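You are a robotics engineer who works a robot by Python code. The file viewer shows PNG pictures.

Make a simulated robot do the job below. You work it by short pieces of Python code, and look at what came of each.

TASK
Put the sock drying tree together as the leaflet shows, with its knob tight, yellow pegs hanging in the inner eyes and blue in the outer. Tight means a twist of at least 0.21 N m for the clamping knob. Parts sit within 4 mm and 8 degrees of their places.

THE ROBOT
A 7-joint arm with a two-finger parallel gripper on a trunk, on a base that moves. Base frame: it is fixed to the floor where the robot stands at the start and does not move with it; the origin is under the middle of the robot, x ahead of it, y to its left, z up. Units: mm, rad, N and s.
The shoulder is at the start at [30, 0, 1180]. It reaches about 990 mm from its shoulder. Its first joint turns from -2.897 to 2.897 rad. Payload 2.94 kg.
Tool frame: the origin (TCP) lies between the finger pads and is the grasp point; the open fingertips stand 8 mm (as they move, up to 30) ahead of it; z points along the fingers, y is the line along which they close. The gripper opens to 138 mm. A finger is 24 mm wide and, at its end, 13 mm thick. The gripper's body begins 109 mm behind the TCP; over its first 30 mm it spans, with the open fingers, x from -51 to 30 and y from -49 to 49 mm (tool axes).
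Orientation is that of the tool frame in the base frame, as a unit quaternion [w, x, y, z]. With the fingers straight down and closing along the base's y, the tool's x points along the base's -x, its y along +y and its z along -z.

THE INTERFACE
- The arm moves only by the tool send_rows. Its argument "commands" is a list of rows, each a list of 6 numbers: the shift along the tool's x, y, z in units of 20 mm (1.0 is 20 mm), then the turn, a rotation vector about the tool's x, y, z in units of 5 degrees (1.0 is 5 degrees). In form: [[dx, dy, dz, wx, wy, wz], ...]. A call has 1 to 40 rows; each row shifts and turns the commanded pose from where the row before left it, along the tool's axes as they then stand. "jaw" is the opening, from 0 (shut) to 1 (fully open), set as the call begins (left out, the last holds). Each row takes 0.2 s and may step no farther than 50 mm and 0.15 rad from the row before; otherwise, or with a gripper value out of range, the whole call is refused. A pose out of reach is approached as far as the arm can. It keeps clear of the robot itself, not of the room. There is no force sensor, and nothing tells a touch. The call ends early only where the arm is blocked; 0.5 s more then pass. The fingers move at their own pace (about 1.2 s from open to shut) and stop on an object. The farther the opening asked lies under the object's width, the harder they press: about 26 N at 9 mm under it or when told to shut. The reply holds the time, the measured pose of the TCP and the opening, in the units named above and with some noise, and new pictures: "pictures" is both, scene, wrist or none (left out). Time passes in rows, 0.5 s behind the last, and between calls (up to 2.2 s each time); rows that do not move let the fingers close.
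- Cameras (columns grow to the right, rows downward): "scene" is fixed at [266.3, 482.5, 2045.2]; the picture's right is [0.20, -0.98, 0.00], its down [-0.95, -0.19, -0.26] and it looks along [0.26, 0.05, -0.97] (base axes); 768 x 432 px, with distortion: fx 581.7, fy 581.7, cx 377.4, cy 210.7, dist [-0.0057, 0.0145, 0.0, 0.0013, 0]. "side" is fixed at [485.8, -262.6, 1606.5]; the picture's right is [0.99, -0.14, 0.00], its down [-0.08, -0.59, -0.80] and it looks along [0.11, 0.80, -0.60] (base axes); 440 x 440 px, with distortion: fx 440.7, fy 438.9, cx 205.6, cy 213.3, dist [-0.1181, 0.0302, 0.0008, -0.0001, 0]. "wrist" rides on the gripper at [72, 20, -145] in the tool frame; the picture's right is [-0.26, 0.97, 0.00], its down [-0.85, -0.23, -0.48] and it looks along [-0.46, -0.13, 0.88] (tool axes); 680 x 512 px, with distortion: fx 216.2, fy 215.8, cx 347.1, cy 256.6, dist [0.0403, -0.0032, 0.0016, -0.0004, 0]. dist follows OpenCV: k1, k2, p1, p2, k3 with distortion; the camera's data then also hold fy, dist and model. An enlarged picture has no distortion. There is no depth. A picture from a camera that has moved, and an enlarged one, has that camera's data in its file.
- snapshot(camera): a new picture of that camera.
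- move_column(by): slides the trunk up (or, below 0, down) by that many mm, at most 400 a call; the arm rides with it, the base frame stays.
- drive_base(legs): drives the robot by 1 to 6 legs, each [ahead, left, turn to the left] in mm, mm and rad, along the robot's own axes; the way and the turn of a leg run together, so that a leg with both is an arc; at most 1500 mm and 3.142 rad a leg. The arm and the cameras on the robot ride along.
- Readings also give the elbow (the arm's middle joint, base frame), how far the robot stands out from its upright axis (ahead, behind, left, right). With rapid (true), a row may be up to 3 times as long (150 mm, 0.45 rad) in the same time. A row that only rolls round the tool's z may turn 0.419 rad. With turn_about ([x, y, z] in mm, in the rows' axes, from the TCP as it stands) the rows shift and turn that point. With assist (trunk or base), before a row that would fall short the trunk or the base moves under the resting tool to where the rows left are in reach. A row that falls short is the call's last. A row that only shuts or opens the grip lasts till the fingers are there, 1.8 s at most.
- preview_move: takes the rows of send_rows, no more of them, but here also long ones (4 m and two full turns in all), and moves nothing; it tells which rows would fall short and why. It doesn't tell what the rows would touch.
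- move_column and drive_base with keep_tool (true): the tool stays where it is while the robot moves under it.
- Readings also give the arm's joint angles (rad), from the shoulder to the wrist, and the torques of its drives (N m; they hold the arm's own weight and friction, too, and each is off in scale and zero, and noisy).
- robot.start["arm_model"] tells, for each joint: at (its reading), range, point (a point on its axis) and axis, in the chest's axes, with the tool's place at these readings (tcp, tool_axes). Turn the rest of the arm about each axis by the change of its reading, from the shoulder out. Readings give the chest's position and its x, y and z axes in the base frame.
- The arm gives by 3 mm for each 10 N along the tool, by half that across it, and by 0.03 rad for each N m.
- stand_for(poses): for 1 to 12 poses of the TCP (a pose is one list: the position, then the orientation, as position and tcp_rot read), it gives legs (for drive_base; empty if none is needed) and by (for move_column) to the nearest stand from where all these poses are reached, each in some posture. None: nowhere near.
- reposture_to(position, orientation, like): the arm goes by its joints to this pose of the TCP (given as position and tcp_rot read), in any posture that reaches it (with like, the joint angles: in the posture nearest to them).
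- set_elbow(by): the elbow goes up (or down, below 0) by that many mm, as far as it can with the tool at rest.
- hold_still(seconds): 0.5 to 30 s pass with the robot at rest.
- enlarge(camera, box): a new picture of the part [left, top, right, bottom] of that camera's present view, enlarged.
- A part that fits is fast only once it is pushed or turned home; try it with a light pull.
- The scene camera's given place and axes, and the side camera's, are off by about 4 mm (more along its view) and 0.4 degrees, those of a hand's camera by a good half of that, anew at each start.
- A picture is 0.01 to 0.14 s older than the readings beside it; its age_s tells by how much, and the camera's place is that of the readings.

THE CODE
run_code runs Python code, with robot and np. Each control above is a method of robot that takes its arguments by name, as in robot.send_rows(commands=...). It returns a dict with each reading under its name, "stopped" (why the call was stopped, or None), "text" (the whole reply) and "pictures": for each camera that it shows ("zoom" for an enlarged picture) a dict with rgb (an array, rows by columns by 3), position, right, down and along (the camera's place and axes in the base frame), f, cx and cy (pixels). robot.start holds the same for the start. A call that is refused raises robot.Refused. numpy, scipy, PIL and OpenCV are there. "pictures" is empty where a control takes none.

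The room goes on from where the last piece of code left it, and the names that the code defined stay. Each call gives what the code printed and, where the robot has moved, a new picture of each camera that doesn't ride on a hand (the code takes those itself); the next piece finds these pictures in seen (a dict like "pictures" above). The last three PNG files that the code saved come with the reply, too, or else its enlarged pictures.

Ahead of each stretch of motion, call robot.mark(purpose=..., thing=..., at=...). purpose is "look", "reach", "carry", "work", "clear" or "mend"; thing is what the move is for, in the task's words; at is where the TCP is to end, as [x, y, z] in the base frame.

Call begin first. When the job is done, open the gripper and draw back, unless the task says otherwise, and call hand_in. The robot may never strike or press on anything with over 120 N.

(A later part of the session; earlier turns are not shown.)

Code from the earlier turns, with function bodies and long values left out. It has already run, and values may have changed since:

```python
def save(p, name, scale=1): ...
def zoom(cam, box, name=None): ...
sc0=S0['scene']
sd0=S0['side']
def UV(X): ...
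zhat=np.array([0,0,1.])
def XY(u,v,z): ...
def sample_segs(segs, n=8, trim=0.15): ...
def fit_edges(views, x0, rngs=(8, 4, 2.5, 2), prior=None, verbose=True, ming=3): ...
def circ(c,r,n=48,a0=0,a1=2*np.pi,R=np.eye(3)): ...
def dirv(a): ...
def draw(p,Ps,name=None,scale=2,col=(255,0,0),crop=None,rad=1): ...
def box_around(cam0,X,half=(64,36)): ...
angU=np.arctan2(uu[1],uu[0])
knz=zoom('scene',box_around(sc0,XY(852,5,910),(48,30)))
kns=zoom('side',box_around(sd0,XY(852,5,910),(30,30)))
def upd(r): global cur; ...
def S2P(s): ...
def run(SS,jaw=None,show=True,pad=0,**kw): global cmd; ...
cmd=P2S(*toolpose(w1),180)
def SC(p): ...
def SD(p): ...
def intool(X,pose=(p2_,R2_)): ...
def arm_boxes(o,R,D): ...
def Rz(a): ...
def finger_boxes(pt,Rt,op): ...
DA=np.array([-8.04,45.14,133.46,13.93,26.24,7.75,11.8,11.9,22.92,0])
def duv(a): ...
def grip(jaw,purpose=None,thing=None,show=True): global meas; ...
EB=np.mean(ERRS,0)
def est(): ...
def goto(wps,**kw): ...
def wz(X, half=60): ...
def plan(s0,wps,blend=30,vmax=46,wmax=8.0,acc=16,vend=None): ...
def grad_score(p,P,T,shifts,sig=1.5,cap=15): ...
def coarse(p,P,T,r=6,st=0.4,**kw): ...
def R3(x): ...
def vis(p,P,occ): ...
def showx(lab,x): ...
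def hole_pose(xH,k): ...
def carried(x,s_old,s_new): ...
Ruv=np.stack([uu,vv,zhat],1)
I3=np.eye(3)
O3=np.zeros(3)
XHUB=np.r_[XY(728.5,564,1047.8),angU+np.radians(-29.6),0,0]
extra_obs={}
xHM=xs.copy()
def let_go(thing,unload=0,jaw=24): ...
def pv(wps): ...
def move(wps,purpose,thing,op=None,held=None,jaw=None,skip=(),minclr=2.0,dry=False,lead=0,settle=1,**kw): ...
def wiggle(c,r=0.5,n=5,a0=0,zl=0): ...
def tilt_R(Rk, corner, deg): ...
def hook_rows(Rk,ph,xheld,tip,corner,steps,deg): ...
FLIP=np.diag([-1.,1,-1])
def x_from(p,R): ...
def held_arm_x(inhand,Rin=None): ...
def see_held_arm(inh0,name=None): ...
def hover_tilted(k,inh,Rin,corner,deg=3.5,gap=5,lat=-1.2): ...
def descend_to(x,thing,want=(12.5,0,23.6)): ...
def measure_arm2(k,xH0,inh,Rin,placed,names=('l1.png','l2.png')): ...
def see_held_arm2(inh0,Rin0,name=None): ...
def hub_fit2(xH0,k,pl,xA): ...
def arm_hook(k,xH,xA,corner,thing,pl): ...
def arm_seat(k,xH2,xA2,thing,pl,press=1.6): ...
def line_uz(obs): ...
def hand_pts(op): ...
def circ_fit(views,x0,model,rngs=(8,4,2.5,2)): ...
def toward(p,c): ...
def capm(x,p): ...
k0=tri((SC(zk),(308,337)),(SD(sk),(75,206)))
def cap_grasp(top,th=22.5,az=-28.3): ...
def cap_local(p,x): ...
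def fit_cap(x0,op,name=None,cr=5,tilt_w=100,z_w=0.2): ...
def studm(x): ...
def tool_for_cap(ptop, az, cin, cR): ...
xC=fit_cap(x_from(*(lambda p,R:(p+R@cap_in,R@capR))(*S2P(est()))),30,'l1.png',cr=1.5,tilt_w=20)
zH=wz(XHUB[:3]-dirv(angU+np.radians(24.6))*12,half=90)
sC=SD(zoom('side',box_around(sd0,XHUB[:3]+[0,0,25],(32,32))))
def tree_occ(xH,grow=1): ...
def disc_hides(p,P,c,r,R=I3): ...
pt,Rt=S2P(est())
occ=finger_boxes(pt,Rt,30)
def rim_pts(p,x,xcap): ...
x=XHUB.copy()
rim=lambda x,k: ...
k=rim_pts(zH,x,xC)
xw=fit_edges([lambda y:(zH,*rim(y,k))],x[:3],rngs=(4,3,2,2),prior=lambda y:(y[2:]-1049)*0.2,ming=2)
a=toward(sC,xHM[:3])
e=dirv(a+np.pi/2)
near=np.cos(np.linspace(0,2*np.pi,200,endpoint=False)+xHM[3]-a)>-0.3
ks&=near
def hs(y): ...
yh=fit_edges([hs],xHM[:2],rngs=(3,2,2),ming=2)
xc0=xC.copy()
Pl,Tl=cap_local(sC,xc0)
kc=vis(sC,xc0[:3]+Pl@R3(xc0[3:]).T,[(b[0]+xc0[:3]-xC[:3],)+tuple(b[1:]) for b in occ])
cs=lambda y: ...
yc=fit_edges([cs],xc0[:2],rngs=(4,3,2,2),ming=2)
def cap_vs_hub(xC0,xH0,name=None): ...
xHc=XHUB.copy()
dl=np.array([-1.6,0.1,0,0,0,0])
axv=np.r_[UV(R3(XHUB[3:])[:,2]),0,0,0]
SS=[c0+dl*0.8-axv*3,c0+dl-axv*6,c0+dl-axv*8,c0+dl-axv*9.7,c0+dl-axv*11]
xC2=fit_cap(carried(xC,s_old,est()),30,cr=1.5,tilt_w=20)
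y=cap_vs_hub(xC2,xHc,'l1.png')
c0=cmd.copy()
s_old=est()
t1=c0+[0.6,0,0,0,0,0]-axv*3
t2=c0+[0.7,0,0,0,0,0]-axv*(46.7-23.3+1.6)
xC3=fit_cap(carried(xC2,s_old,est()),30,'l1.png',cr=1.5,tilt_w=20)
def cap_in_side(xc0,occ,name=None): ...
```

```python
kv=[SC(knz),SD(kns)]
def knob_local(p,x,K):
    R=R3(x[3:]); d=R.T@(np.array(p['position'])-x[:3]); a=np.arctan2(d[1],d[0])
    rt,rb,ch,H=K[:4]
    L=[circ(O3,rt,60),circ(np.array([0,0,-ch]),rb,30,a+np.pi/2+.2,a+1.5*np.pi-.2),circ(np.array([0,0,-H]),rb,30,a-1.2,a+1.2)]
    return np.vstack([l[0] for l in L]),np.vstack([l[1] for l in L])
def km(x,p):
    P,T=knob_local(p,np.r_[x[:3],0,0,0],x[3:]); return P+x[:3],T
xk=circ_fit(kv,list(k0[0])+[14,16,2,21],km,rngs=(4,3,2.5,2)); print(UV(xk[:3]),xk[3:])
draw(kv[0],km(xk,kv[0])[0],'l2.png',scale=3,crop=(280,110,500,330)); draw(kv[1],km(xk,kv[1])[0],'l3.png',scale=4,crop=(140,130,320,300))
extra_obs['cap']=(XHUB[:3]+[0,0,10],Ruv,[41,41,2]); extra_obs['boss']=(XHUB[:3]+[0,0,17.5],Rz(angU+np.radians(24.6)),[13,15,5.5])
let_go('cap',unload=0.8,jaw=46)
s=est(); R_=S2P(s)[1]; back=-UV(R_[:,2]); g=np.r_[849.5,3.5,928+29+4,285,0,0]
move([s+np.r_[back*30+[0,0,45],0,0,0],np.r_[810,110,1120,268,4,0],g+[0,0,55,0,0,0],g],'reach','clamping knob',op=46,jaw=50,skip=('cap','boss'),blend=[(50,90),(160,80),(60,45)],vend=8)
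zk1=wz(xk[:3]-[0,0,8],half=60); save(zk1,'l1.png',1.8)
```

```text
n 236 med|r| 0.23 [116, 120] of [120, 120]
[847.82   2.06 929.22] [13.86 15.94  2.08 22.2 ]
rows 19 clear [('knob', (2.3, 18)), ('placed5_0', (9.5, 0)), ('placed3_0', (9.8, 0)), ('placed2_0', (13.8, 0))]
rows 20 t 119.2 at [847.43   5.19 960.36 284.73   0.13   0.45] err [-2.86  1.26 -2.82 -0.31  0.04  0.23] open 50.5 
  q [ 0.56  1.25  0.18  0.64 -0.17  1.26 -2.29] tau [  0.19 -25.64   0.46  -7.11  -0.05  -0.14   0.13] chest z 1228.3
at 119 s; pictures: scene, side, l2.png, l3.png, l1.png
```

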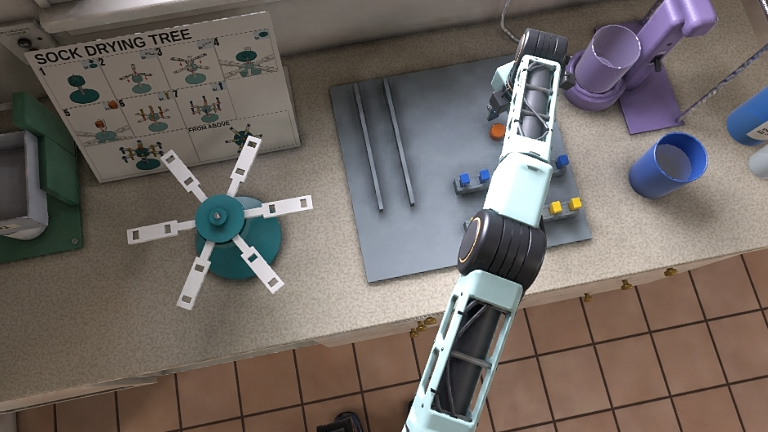

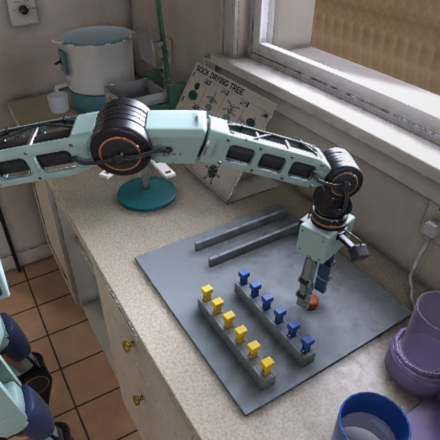

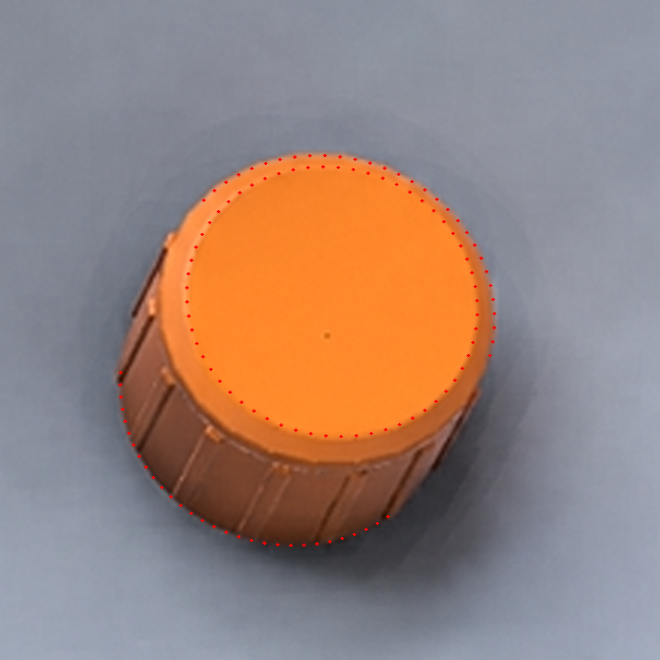

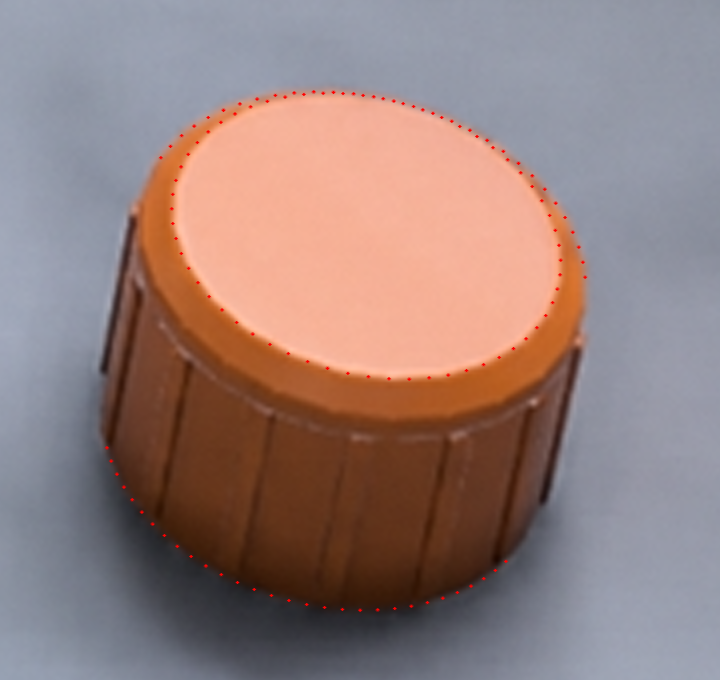

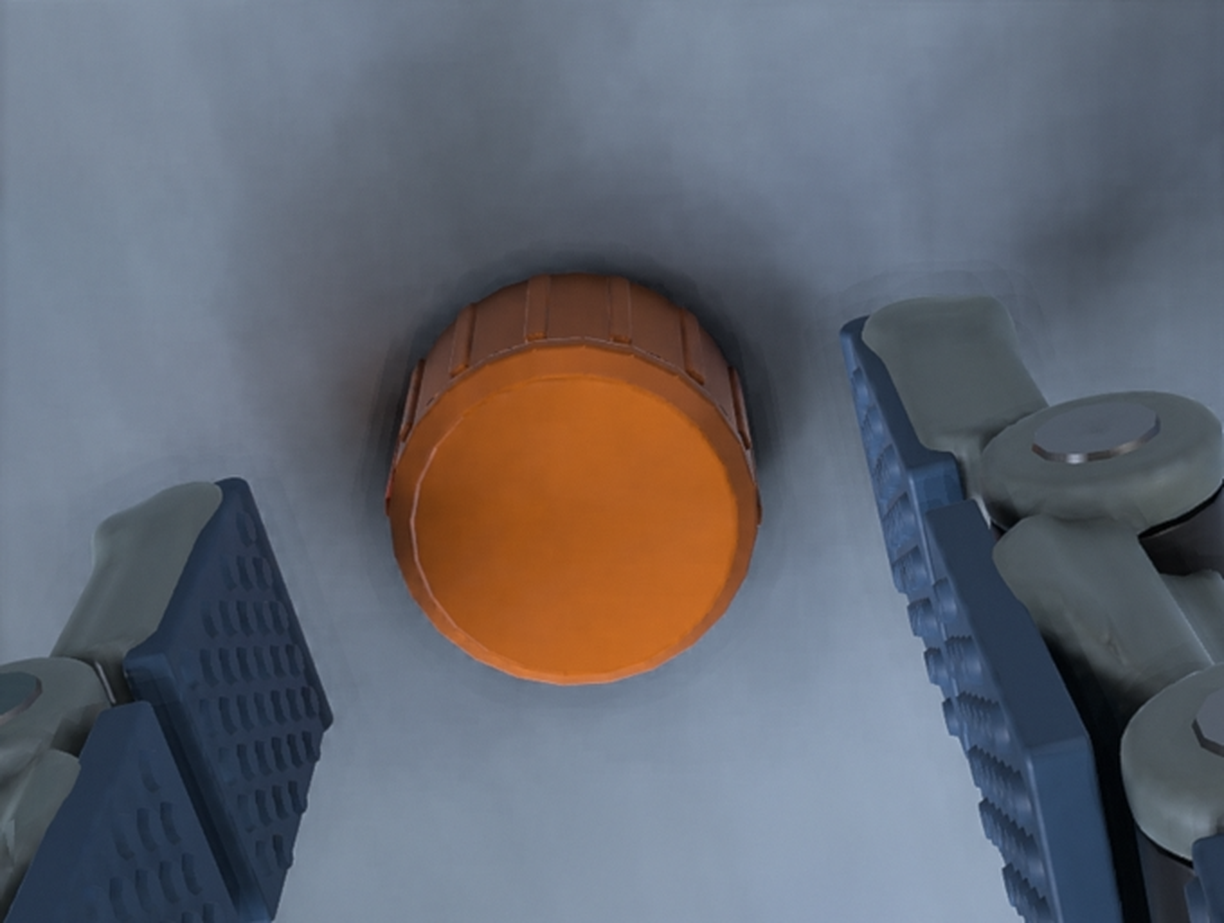

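```python
KN=[13.9,15.95,2.05,22.1]
def fit_knob(x0,op,name=None,cr=4,z_w=1.0,tilt_w=1e3,side=None):
    pt,Rt=S2P(est()); z=wz(x0[:3]-[0,0,6],half=57); occ=finger_boxes(pt,Rt,op)
    R=R3(x0[3:]); d=R.T@(np.array(z['position'])-x0[:3]); a=np.arctan2(d[1],d[0]); rt,rb,ch,H=KN
    L=[circ(O3,rt,72),circ(np.array([0,0,-ch]),rb,72),circ(np.array([0,0,-H]),rb,24,a-0.9,a+0.9)]
    Pl,Tl=np.vstack([l[0] for l in L]),np.vstack([l[1] for l in L])
    tr=lambda x,k:(x[:3]+Pl[k]@R3(x[3:]).T,Tl[k]@R3(x[3:]).T)
    x=x0.copy(); k=vis(z,tr(x,slice(None))[0],occ)
    if cr: x[:3]+=coarse(z,*tr(x,k),r=cr,st=0.3,cap=5)
    k=vis(z,tr(x,slice(None))[0],occ)
    x=fit_edges([lambda x:(z,*tr(x,k))],x,rngs=(4,3,2,2),prior=lambda x:np.r_[(x[2]-x0[2])*z_w,(x[3]-x0[3])*1e3,(x[4:]-x0[4:])*tilt_w],ming=2)
    if name: draw(z,tr(x,k)[0],name,scale=1.8)
    showx('knob',x); print('in tool',intool(x[:3],(pt,Rt))); return x
xK=fit_knob(np.r_[XY(850,3,929.9),0,XHUB[4:]],50,'l1.png')
t=np.r_[UV(xK[:3])+[0,0,29-19],285,0.05,-0.2]; print(t)
```

```text
n 172 med|r| 0.50 [168] of [168]
knob uvz [849.64   3.52 931.32] yaw -22.35 tilt about u,v [-0.17  0.08]
in tool [ 0.02 -0.14 29.68]
[849.64   3.52 941.32 285.     0.05  -0.2 ]
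at 119 s; pictures: l1.png
```

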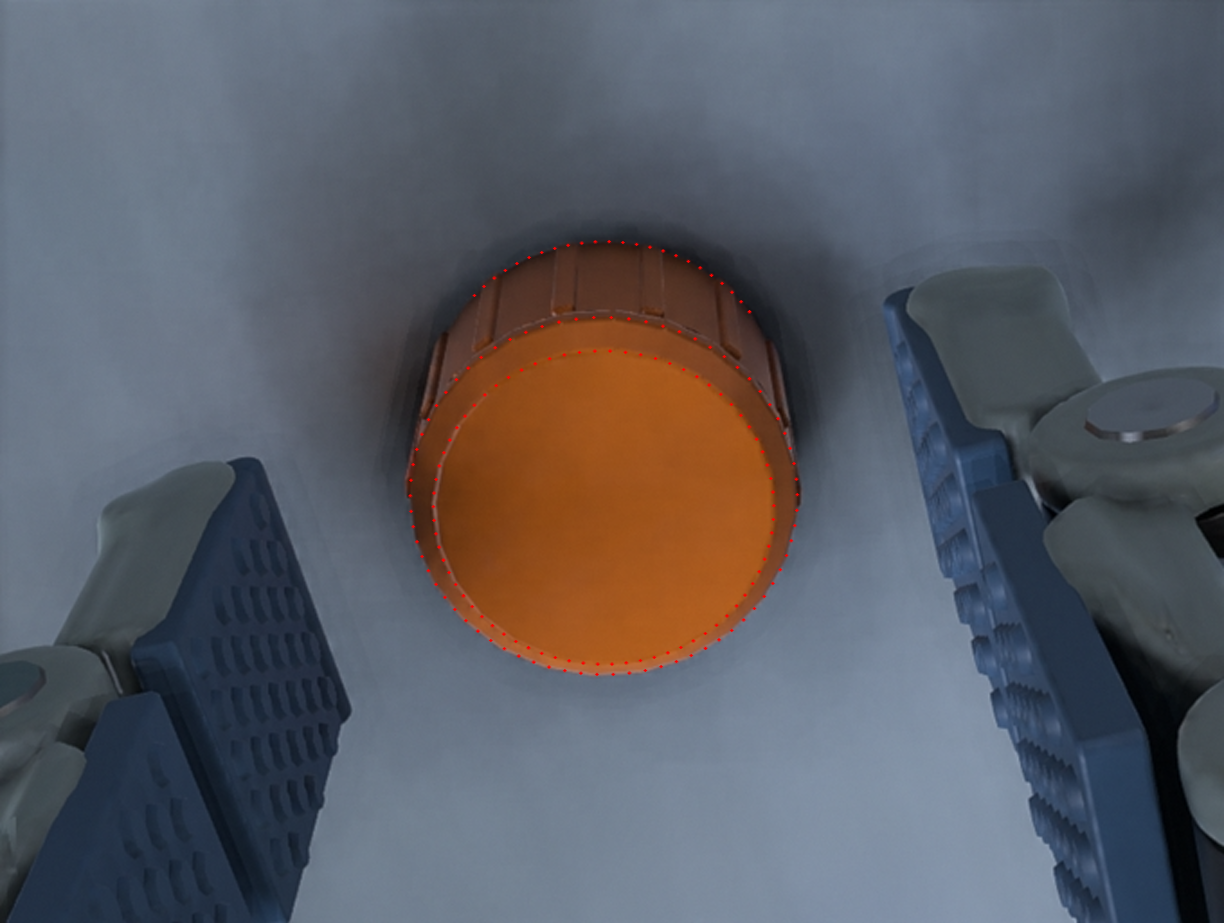

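```python
t=np.r_[UV(xK[:3])+[0.1,-0.25,29-19-0.5],285,-0.08,-0.18]
goto([t],purpose='reach',thing='clamping knob',acc=8,vend=4)
xK=fit_knob(xK,50,'l1.png',cr=2)
a=SD(zoom('side',box_around(sd0,xk[:3],(25,25)))); b=SC(zoom('scene',box_around(sc0,xk[:3],(40,26))))
save(a,'l2.png',2); save(b,'l3.png',1.5)
```

```text
rows 4 t 120.5 at [848.49   5.09 940.31 284.77   0.06  -0.19] err [-2.04  1.4  -2.68 -0.28  0.06 -0.23] open 50.5 
  q [ 0.56  1.28  0.17  0.65 -0.17  1.22 -2.28] tau [  0.09 -24.69   1.2   -7.91  -0.04   0.08   0.02] chest z 1228.3
n 170 med|r| 0.48 [166] of [168]
knob uvz [849.58   2.16 931.35] yaw -22.35 tilt about u,v [-0.15  0.08]
in tool [1.   0.42 9.47]
at 120 s; pictures: scene, side, l1.png, l2.png, l3.png
```

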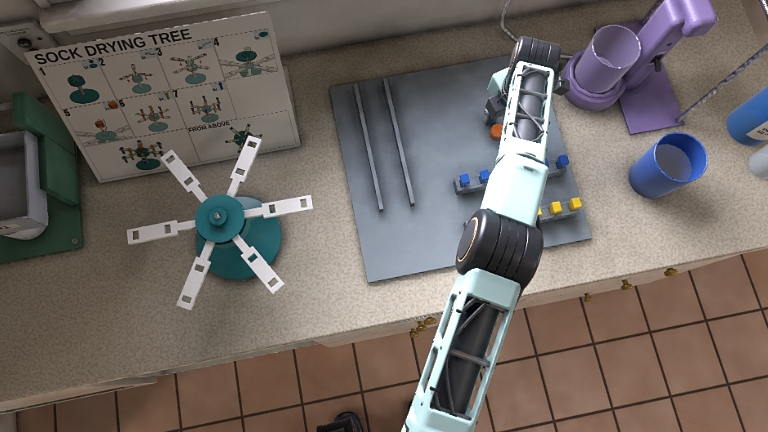

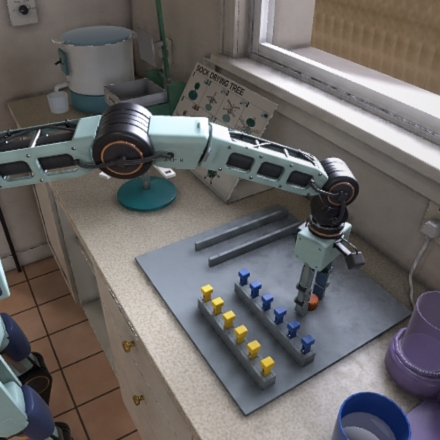

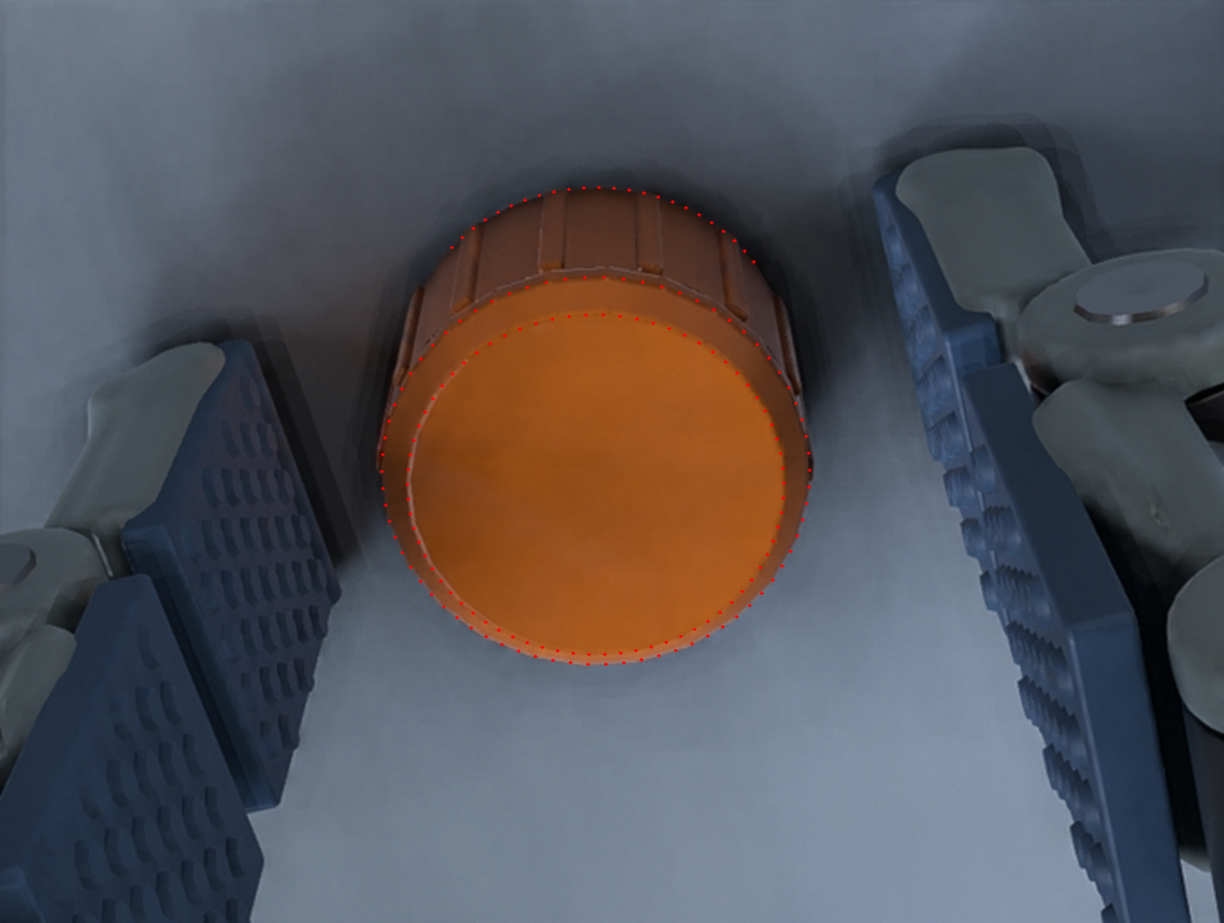

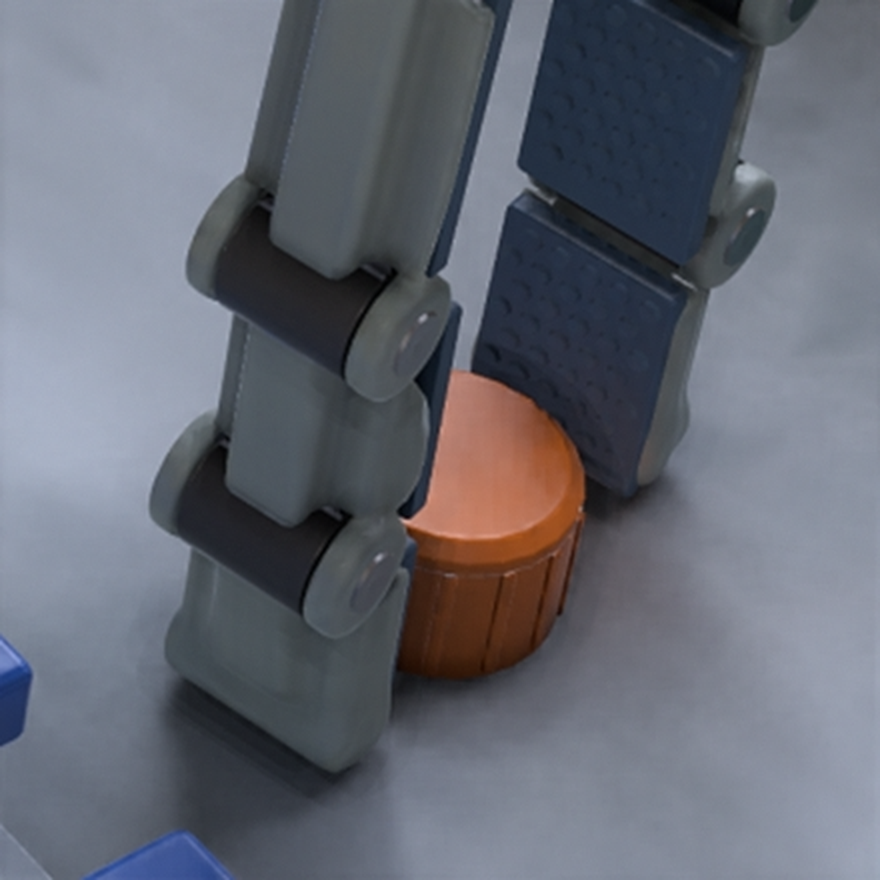

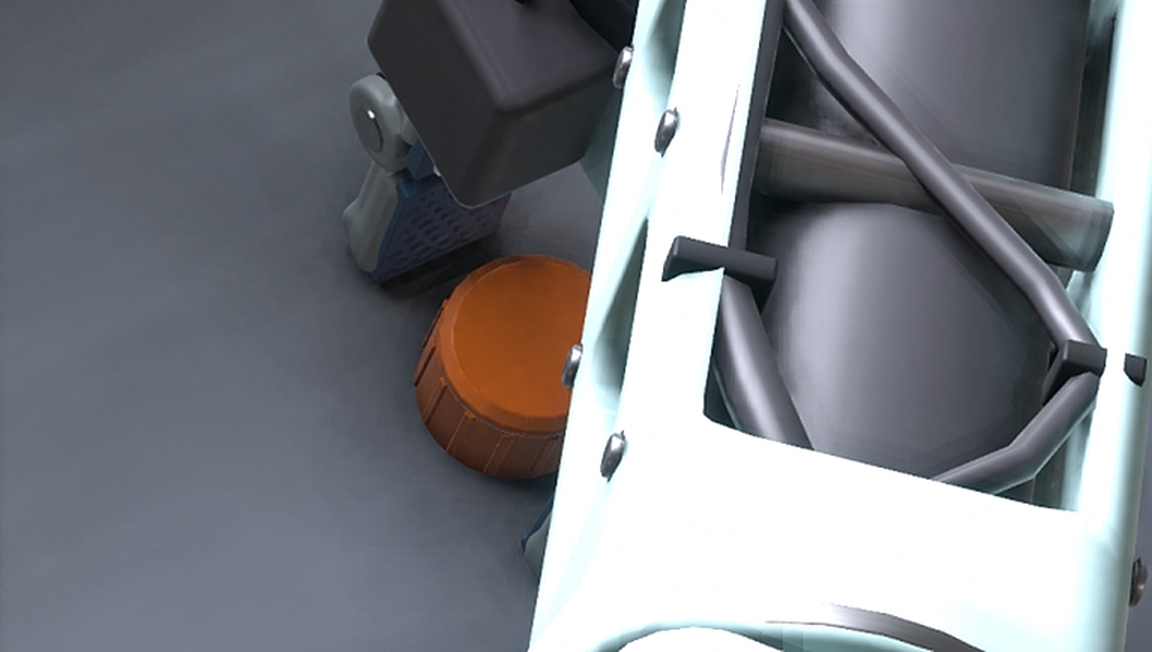

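```python
pt,Rt=S2P(est()); kin=intool(xK[:3],(pt,Rt)); camt=Rt.T@(np.array(wz(xK[:3])['position'])-pt); dray=(kin-camt)/(kin-camt)[2]; print(dray)
RtM=R3(np.r_[0,XHUB[4:]]).T@Rt
zw=wz(pt+Rt@np.array([0,-25,15]),half=57)
def padpts(y,zt,zb): return sample_segs([[np.array([-12,y,zt]),np.array([12,y,zt])],[np.array([12,y,zt]),np.array([12,y,zb])],[np.array([-12,y,zt]),np.array([-12,y,zb])],[np.array([-12,y,zb]),np.array([12,y,zb])]],n=8,trim=0.05)[0]
PP=padpts(-25.7,28.2,-4.2)
draw(zw,pt+PP@Rt.T,'l1.png',scale=1.8)
L=[xk[:3]-RtM@(kin+t*dray)+PP@RtM.T for t in (0,1.5)]
draw(a,L,'l2.png',scale=5,crop=(220,80,370,260),rad=2); draw(b,L,'l3.png',scale=6,crop=(220,90,360,200),rad=2)
```

```text
[-0.46 -0.13  1.  ]
at 120 s; pictures: l1.png, l2.png, l3.png
```

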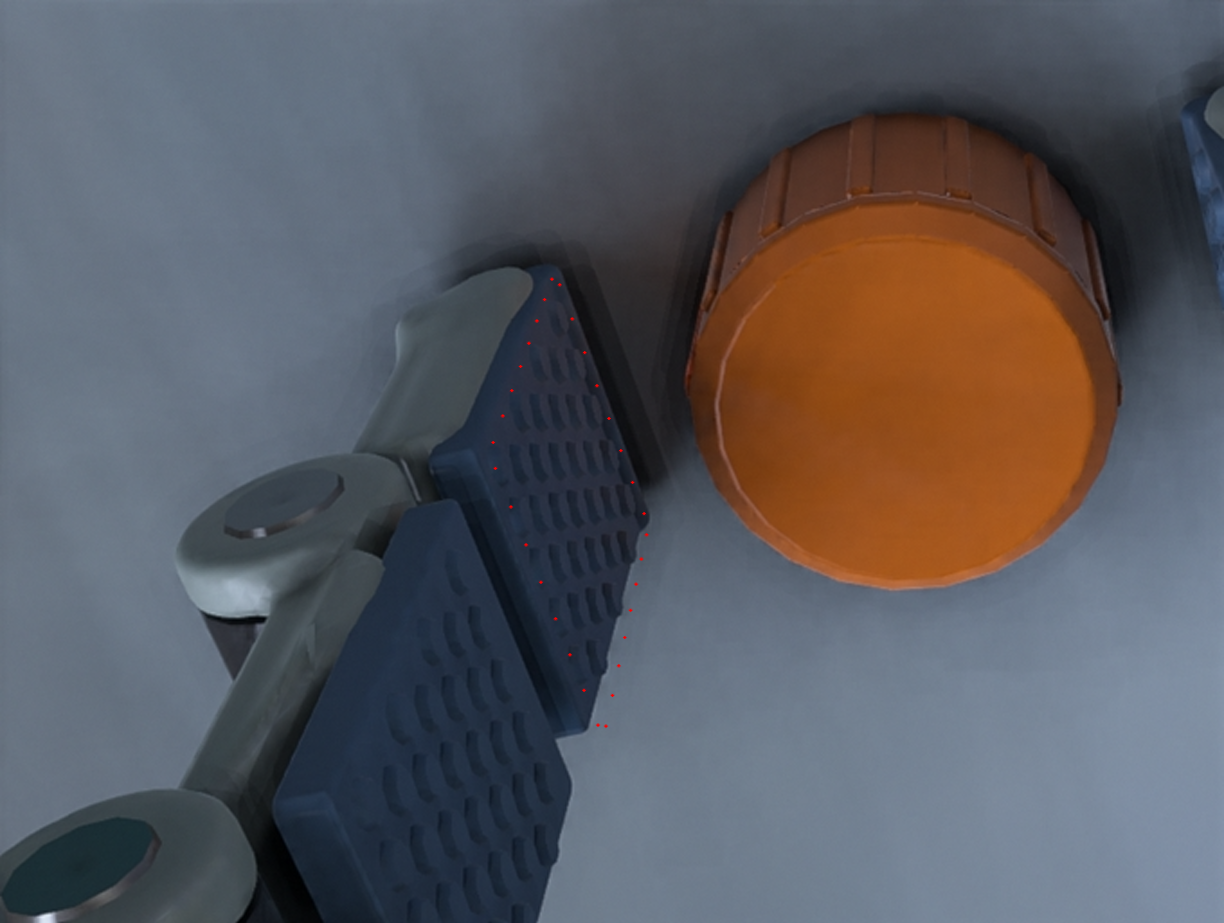

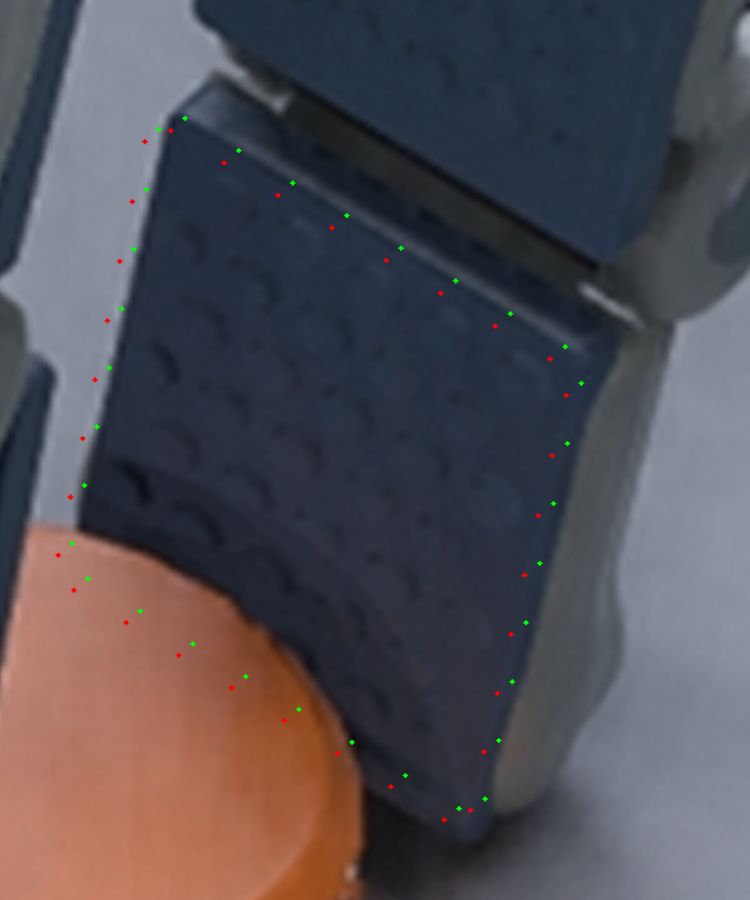

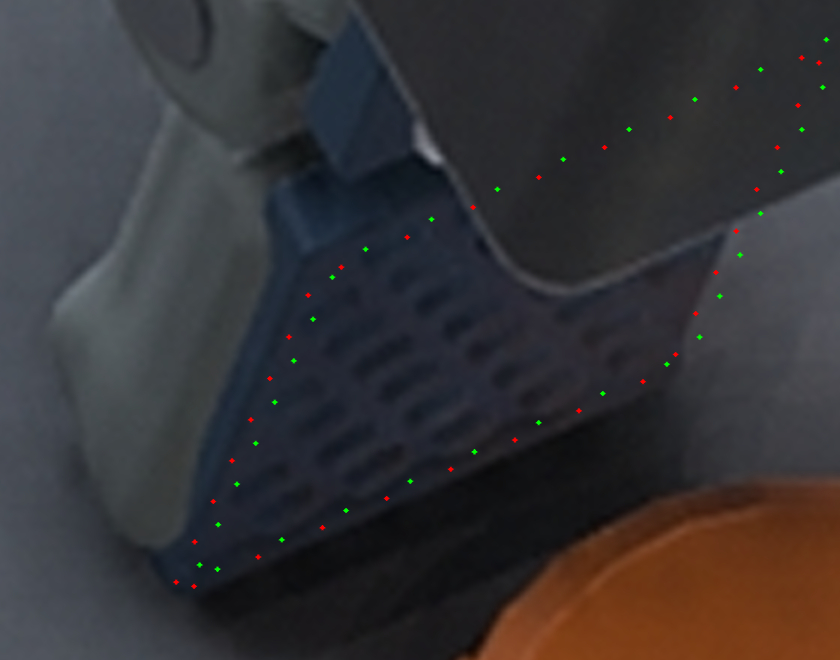

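```python
grip(0); del extra_obs['knob']
xK=fit_knob(np.r_[pt+Rt@(kin+0.6*dray),xK[3:]],32,'l1.png',cr=1,z_w=5); kin=intool(xK[:3],S2P(est()))
HELD_K=np.vstack([kin+circ(np.array([0,0,h]),16,24)[0] for h in (0,22)]+[kin+[0,0,22]])
XHUB[:3]=XY(727.2,563.0,1049.2)
tg=np.r_[UV(XHUB[:3])+[0,0,36.2+6+22.1+kin[2]],362,-0.08,-0.18]; tg[:2]-=kin[0]*duv(362)
s=est()
move([s+[-8,5,120,4,0,0],np.r_[745,470,1175,352,0,0],tg+[0,0,32,0,0,0],tg],'carry','clamping knob onto the stud',op=32,held=HELD_K,skip=('counter',),blend=[(95,150),(150,45),(45,28)],vend=8)
print(cur['r']['text'])
zk2=wz(XHUB[:3]+[0,0,30],half=70); save(zk2,'l2.png',1.8)
sK=SD(zoom('side',box_around(sd0,XHUB[:3]+[0,0,35],(26,26)))); save(sK,'l3.png',2.2)
```

```text
rows 1 t 121.2 at [848.65   5.26 940.12 284.78   0.06  -0.18] err [-1.88  1.56 -2.87 -0.27  0.06 -0.22] open 32.1 
  q [ 0.56  1.28  0.17  0.65 -0.17  1.22 -2.28] tau [  0.04 -24.72   0.6   -7.64  -0.11   0.05   0.05] chest z 1228.3
n 135 med|r| 0.46 [131] of [131]
knob uvz [849.9    2.27 931.48] yaw -22.35 tilt about u,v [-0.16  0.09]
in tool [0.98 0.08 9.34]
rows 19 clear [('stud', (6.3, 18)), ('boss', (19.4, 18)), ('cap', (30.4, 18)), ('placed0_0', (34.8, 18))]
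rows 20 t 125.5 at [ 723.44  563.03 1122.58  361.9     0.1    -0.18] err [-3.58 -0.36 -2.44 -0.14  0.09 -0.22] open 32.1 
  q [-0.01  0.58  0.61  1.54 -0.36  1.13 -2.48] tau [ -0.14 -16.96   2.37  -6.72  -0.09  -0.03   0.06] chest z 1228.3
time_s: 125.5
position: [456.2, 796.9, 1123.3]
tcp_rot: [0.0, 0.978, 0.21, 0.002]
opening: 32.1
joint angles: [-0.014, 0.581, 0.607, 1.538, -0.356, 1.134, -2.485]
joint torques: [-0.14, -16.96, 2.37, -6.72, -0.09, -0.03, 0.06]
elbow: [289.8, 510.1, 1515.2]
joints allow a turn about the tool's z of: [6.283, -0.873]
trunk travel left (down, up): [-448.0, 6.0]
robot x, y, heading: [67.7, 395.9, 0.389]
stands out: [611.0, 283.0, 294.0, 283.0]
chest position: [65.4, 396.6, 1228.3]
chest axes: [[0.926, 0.3775, -0.0001], [-0.3775, 0.926, 0.0], [0.0, 0.0001, 1.0]]
at 126 s; pictures: scene, side, l1.png, l2.png, l3.png
```

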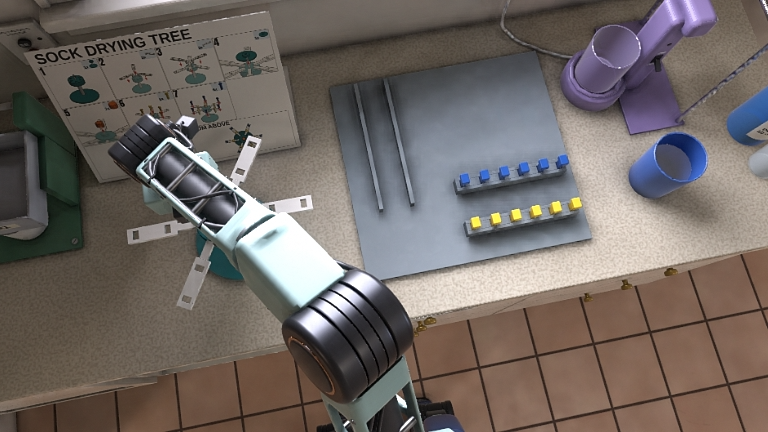

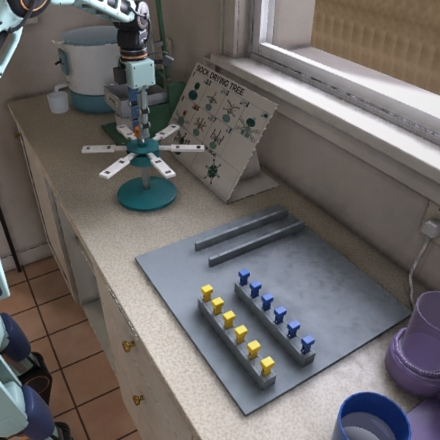

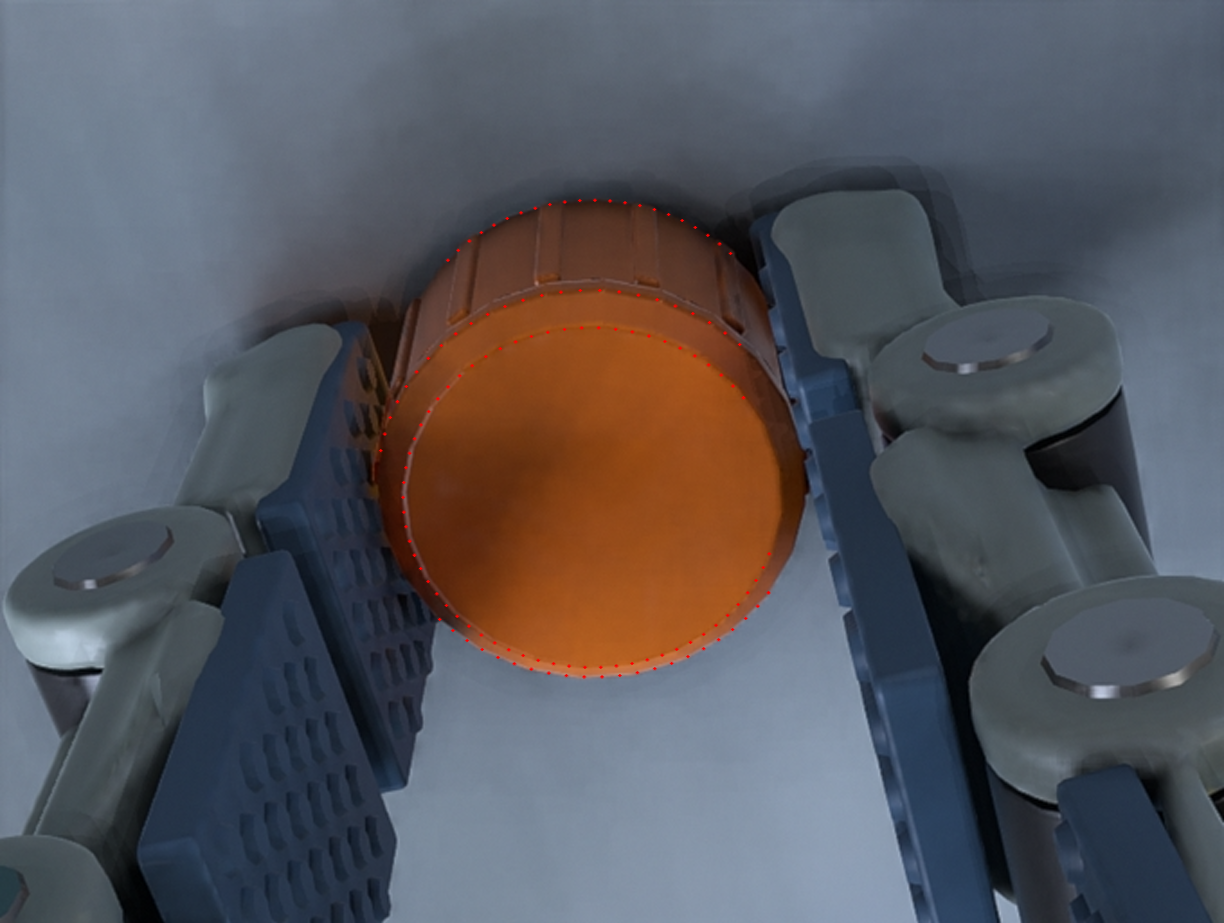

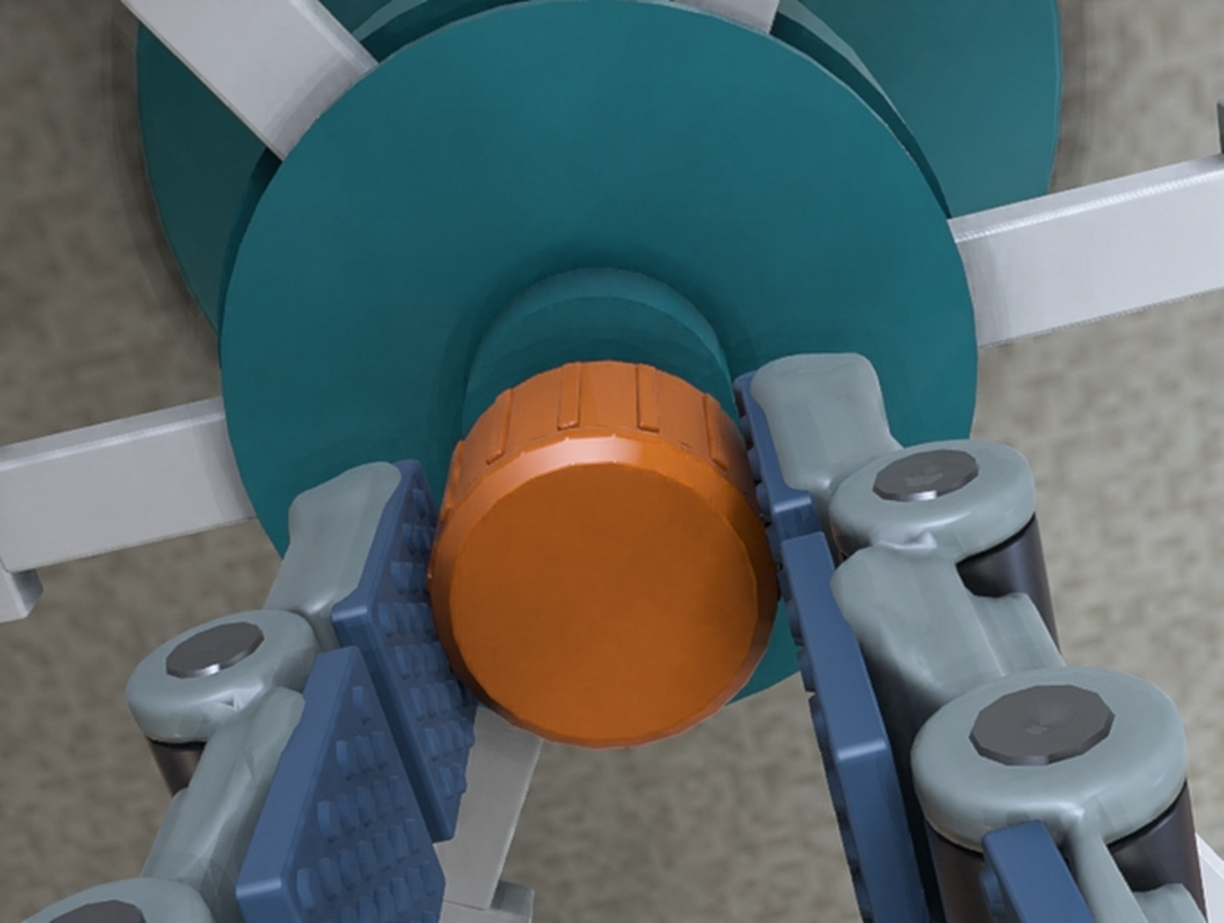

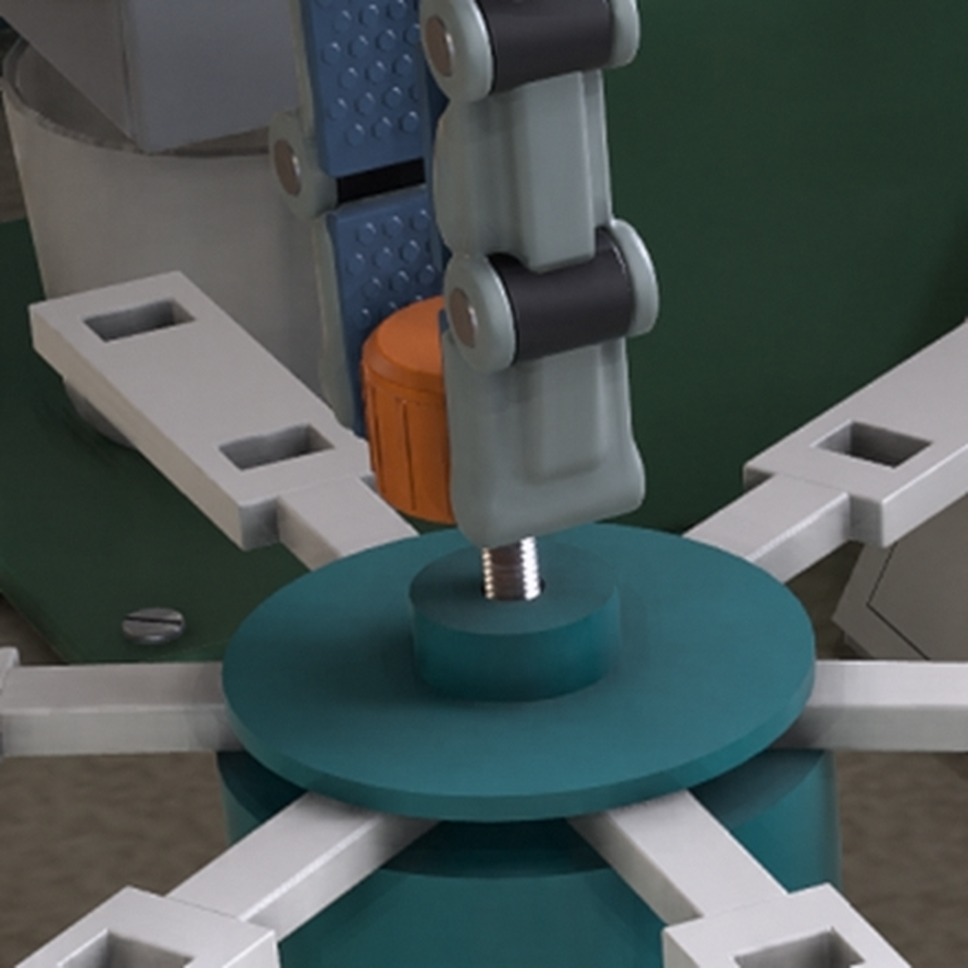

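```python
def cap_on_tree(xg,op,xknob=None,name=None,cr=5):
    pt,Rt=S2P(est()); z=wz(xg[:3]-[0,0,11],half=85); occ=finger_boxes(pt,Rt,op)
    R=R3(XHUB[3:]); a=toward(z,xg[:3])-XHUB[3]
    L=[circ(np.array([0,0,-11.]),43.05,150),circ(O3,15,24,a-1.0,a+1.0)]; Pl,Tl=np.vstack([l[0] for l in L]),np.vstack([l[1] for l in L])
    tr=lambda y,k:(y+Pl[k]@R.T,Tl[k]@R.T)
    def kk(y):
        P=tr(y,slice(None))[0]; k=vis(z,P,occ)
        if xknob is not None:
            for h in (2,12,22): k&=~disc_hides(z,P,xknob[:3]-[0,0,h],18)
        return k
    y=xg[:3].copy(); y+=coarse(z,*tr(y,kk(y)),r=cr,cap=6); k=kk(y)
    y=fit_edges([lambda y:(z,*tr(y,k))],y,rngs=(5,3,2,2),prior=lambda y:(y[2:]-xg[2])*0.1,ming=2)
    if name: draw(z,tr(y,k)[0],name,scale=1.6)
    return y,z
pt,Rt=S2P(est()); xK=x_from(pt+Rt@kin,Rt@FLIP)
yc,zc_=cap_on_tree(np.r_[XHUB[:3]+[0,0,23.3]],32,xK,'l1.png'); print('boss top',UV(yc),'knob top - boss top',UV(xK[:3]-yc))
# hub rim in the same picture
P,T=circ(yc-[0,0,23.3],45.05,200,R=R3(XHUB[3:])); k=vis(zc_,P,finger_boxes(pt,Rt,32)+tree_occ(np.r_[yc-[0,0,23.3],XHUB[3:]],3))&~disc_hides(zc_,P,yc-[0,0,11],43.8)&~disc_hides(zc_,P,yc-[0,0,15],43.8)
yh_=fit_edges([lambda y:(zc_,*[a[k] for a in circ(np.r_[y,yc[2]-23.3],45.05,200,R=R3(XHUB[3:]))])],yc[:2],rngs=(3,2,2),ming=2); print('hub - cap',UV(np.r_[yh_-yc[:2],0]))
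# side picture: stud, cap and knob
def side_knob(z,name=None,h0=64.3):
    a=toward(z,xHM[:3]); e=dirv(a+np.pi/2); c=xHM[:3]
    Pl,Tl=circ(O3,43.05,90); f=lambda y:(z,c+e*y[0]+zhat*y[1]+Pl[np.cos(np.linspace(0,2*np.pi,90,endpoint=False)-a)>-0.5],Tl[np.cos(np.linspace(0,2*np.pi,90,endpoint=False)-a)>-0.5])
    y1=fit_edges([f],[0,12.3],rngs=(4,2,2),ming=2,verbose=False)
    L=[circ(np.array([0,0,-22.1]),15.95,12,a-1.4,a-0.35),circ(np.array([0,0,-2.05]),15.95,10,a-2.6,a-1.7),circ(O3,13.9,10,a-1.5,a-0.4)]; P2,T2=np.vstack([l[0] for l in L]),np.vstack([l[1] for l in L])
    g=lambda y:(z,c+e*y[0]+zhat*y[1]+P2,T2)
    y2=fit_edges([g],[y1[0],h0],rngs=(8,4,2,2),ming=2)
    if name: draw(z,[f(y1)[1],g(y2)[1]],name,scale=2.2)
    print('side dir',UV(e)[:2],'disc',y1,'knob',y2); return y1,y2
side_knob(sK,'l2.png')
```

```text
n 105 med|r| 0.68 [104] of [104]
boss top [ 729.53  563.04 1073.16] knob top - boss top [-2.34 -0.16 40.33]
n 46 med|r| 0.19 [46] of [46]
hub - cap [-0.2  0.7  0. ]
n 32 med|r| 0.50 [32] of [32]
side dir [ 0.93 -0.36] disc [ 0.11 12.31] knob [-2.16 63.64]
at 126 s; pictures: l1.png, l2.png
```

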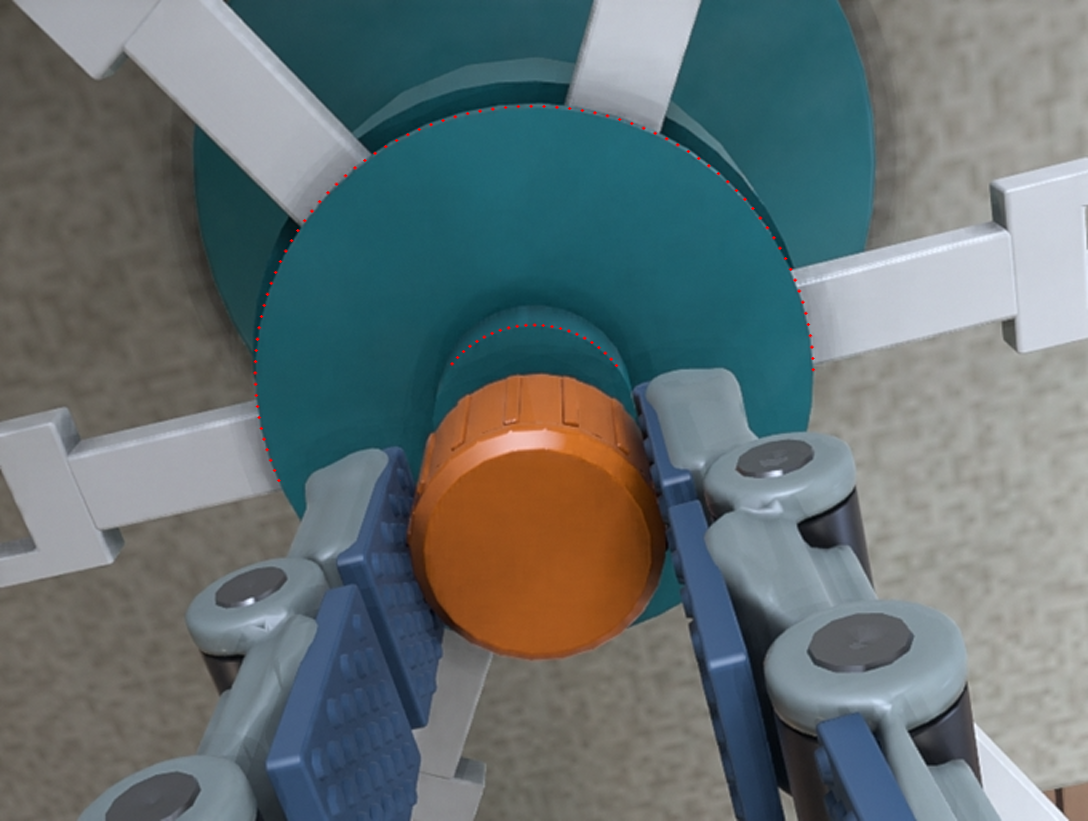

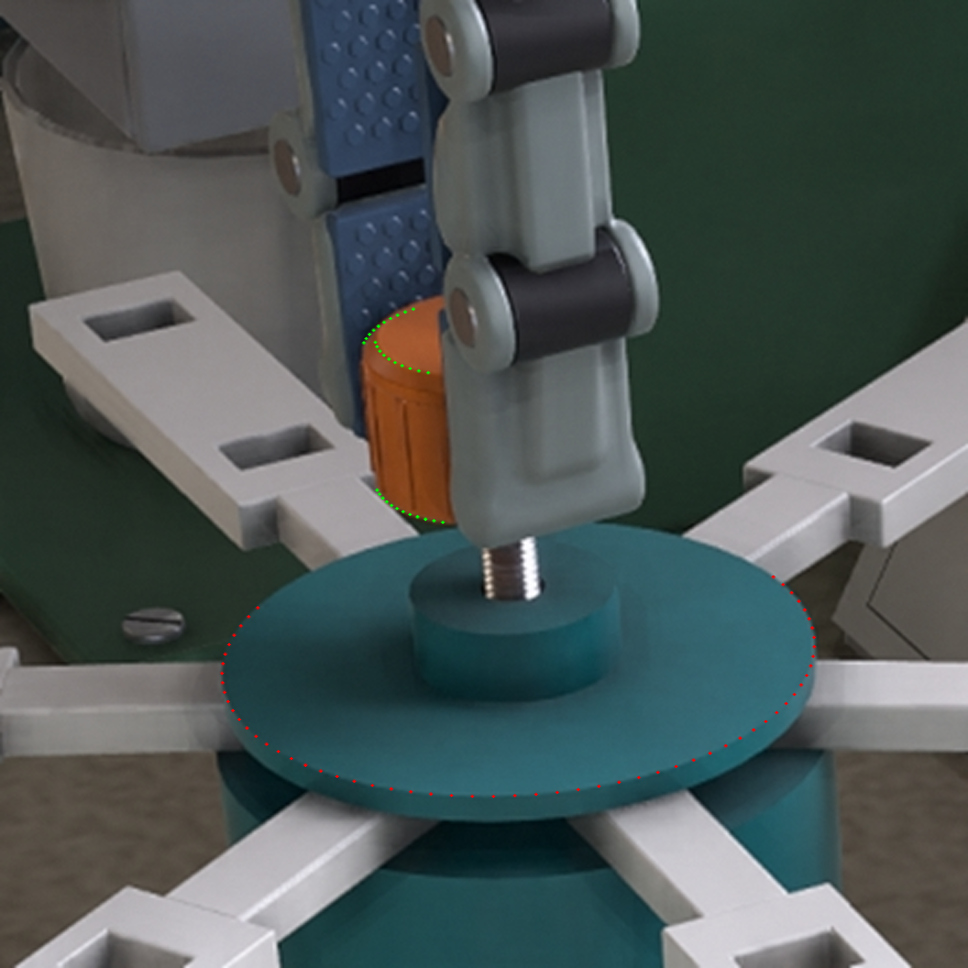

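```python
axv=np.r_[UV(R3(XHUB[3:])[:,2]),0,0,0]; c0=cmd.copy(); dl=np.array([2.4,0.6,0,0,0,0]); s_old=est()
SS=[c0+dl*0.8-axv*2,c0+dl-axv*4,c0+dl-axv*5.6,c0+dl-axv*7.2,c0+dl-axv*8.3]
robot.mark(purpose='carry',thing='clamping knob onto the stud',at=[float(x) for x in S2P(SS[-1]+EB)[0]]); run(SS)
def knob_state(op=32,names=('l1.png','l2.png'),yc0=None):
    pt,Rt=S2P(est()); xK=x_from(pt+Rt@kin,Rt@FLIP)
    y,z=cap_on_tree(np.r_[yc if yc0 is None else yc0],op,xK,names[0],cr=2); print('boss top',UV(y),'knob top - boss top',UV(xK[:3]-y))
    if names[1]: save(zoom('side',box_around(sd0,XHUB[:3]+[0,0,30],(26,26))),names[1],2.2)
    return y
y1=knob_state(); xK=fit_knob(x_from(*(lambda p,R:(p+R@kin,R@FLIP))(*S2P(est()))),32,cr=0,z_w=1)
```

```text
rows 5 t 126.8 at [ 727.39  564.33 1115.11  361.78    0.16   -0.1 ] err [-2.02  0.36 -1.6  -0.27  0.16 -0.14] open 32.1 
  q [-0.02  0.59  0.6   1.53 -0.36  1.12 -2.48] tau [  0.38 -17.58   2.79  -6.55  -0.09  -0.01   0.04] chest z 1228.3
n 105 med|r| 0.50 [104] of [104]
boss top [ 729.09  562.57 1072.43] knob top - boss top [ 0.49  0.89 32.77]
n 135 med|r| 0.31 [131] of [133]
knob uvz [ 729.87  563.36 1105.81] yaw -178.00 tilt about u,v [-0.17  0.13]
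in tool [1.27 0.19 8.73]
at 127 s; pictures: scene, side, l1.png, l2.png
```

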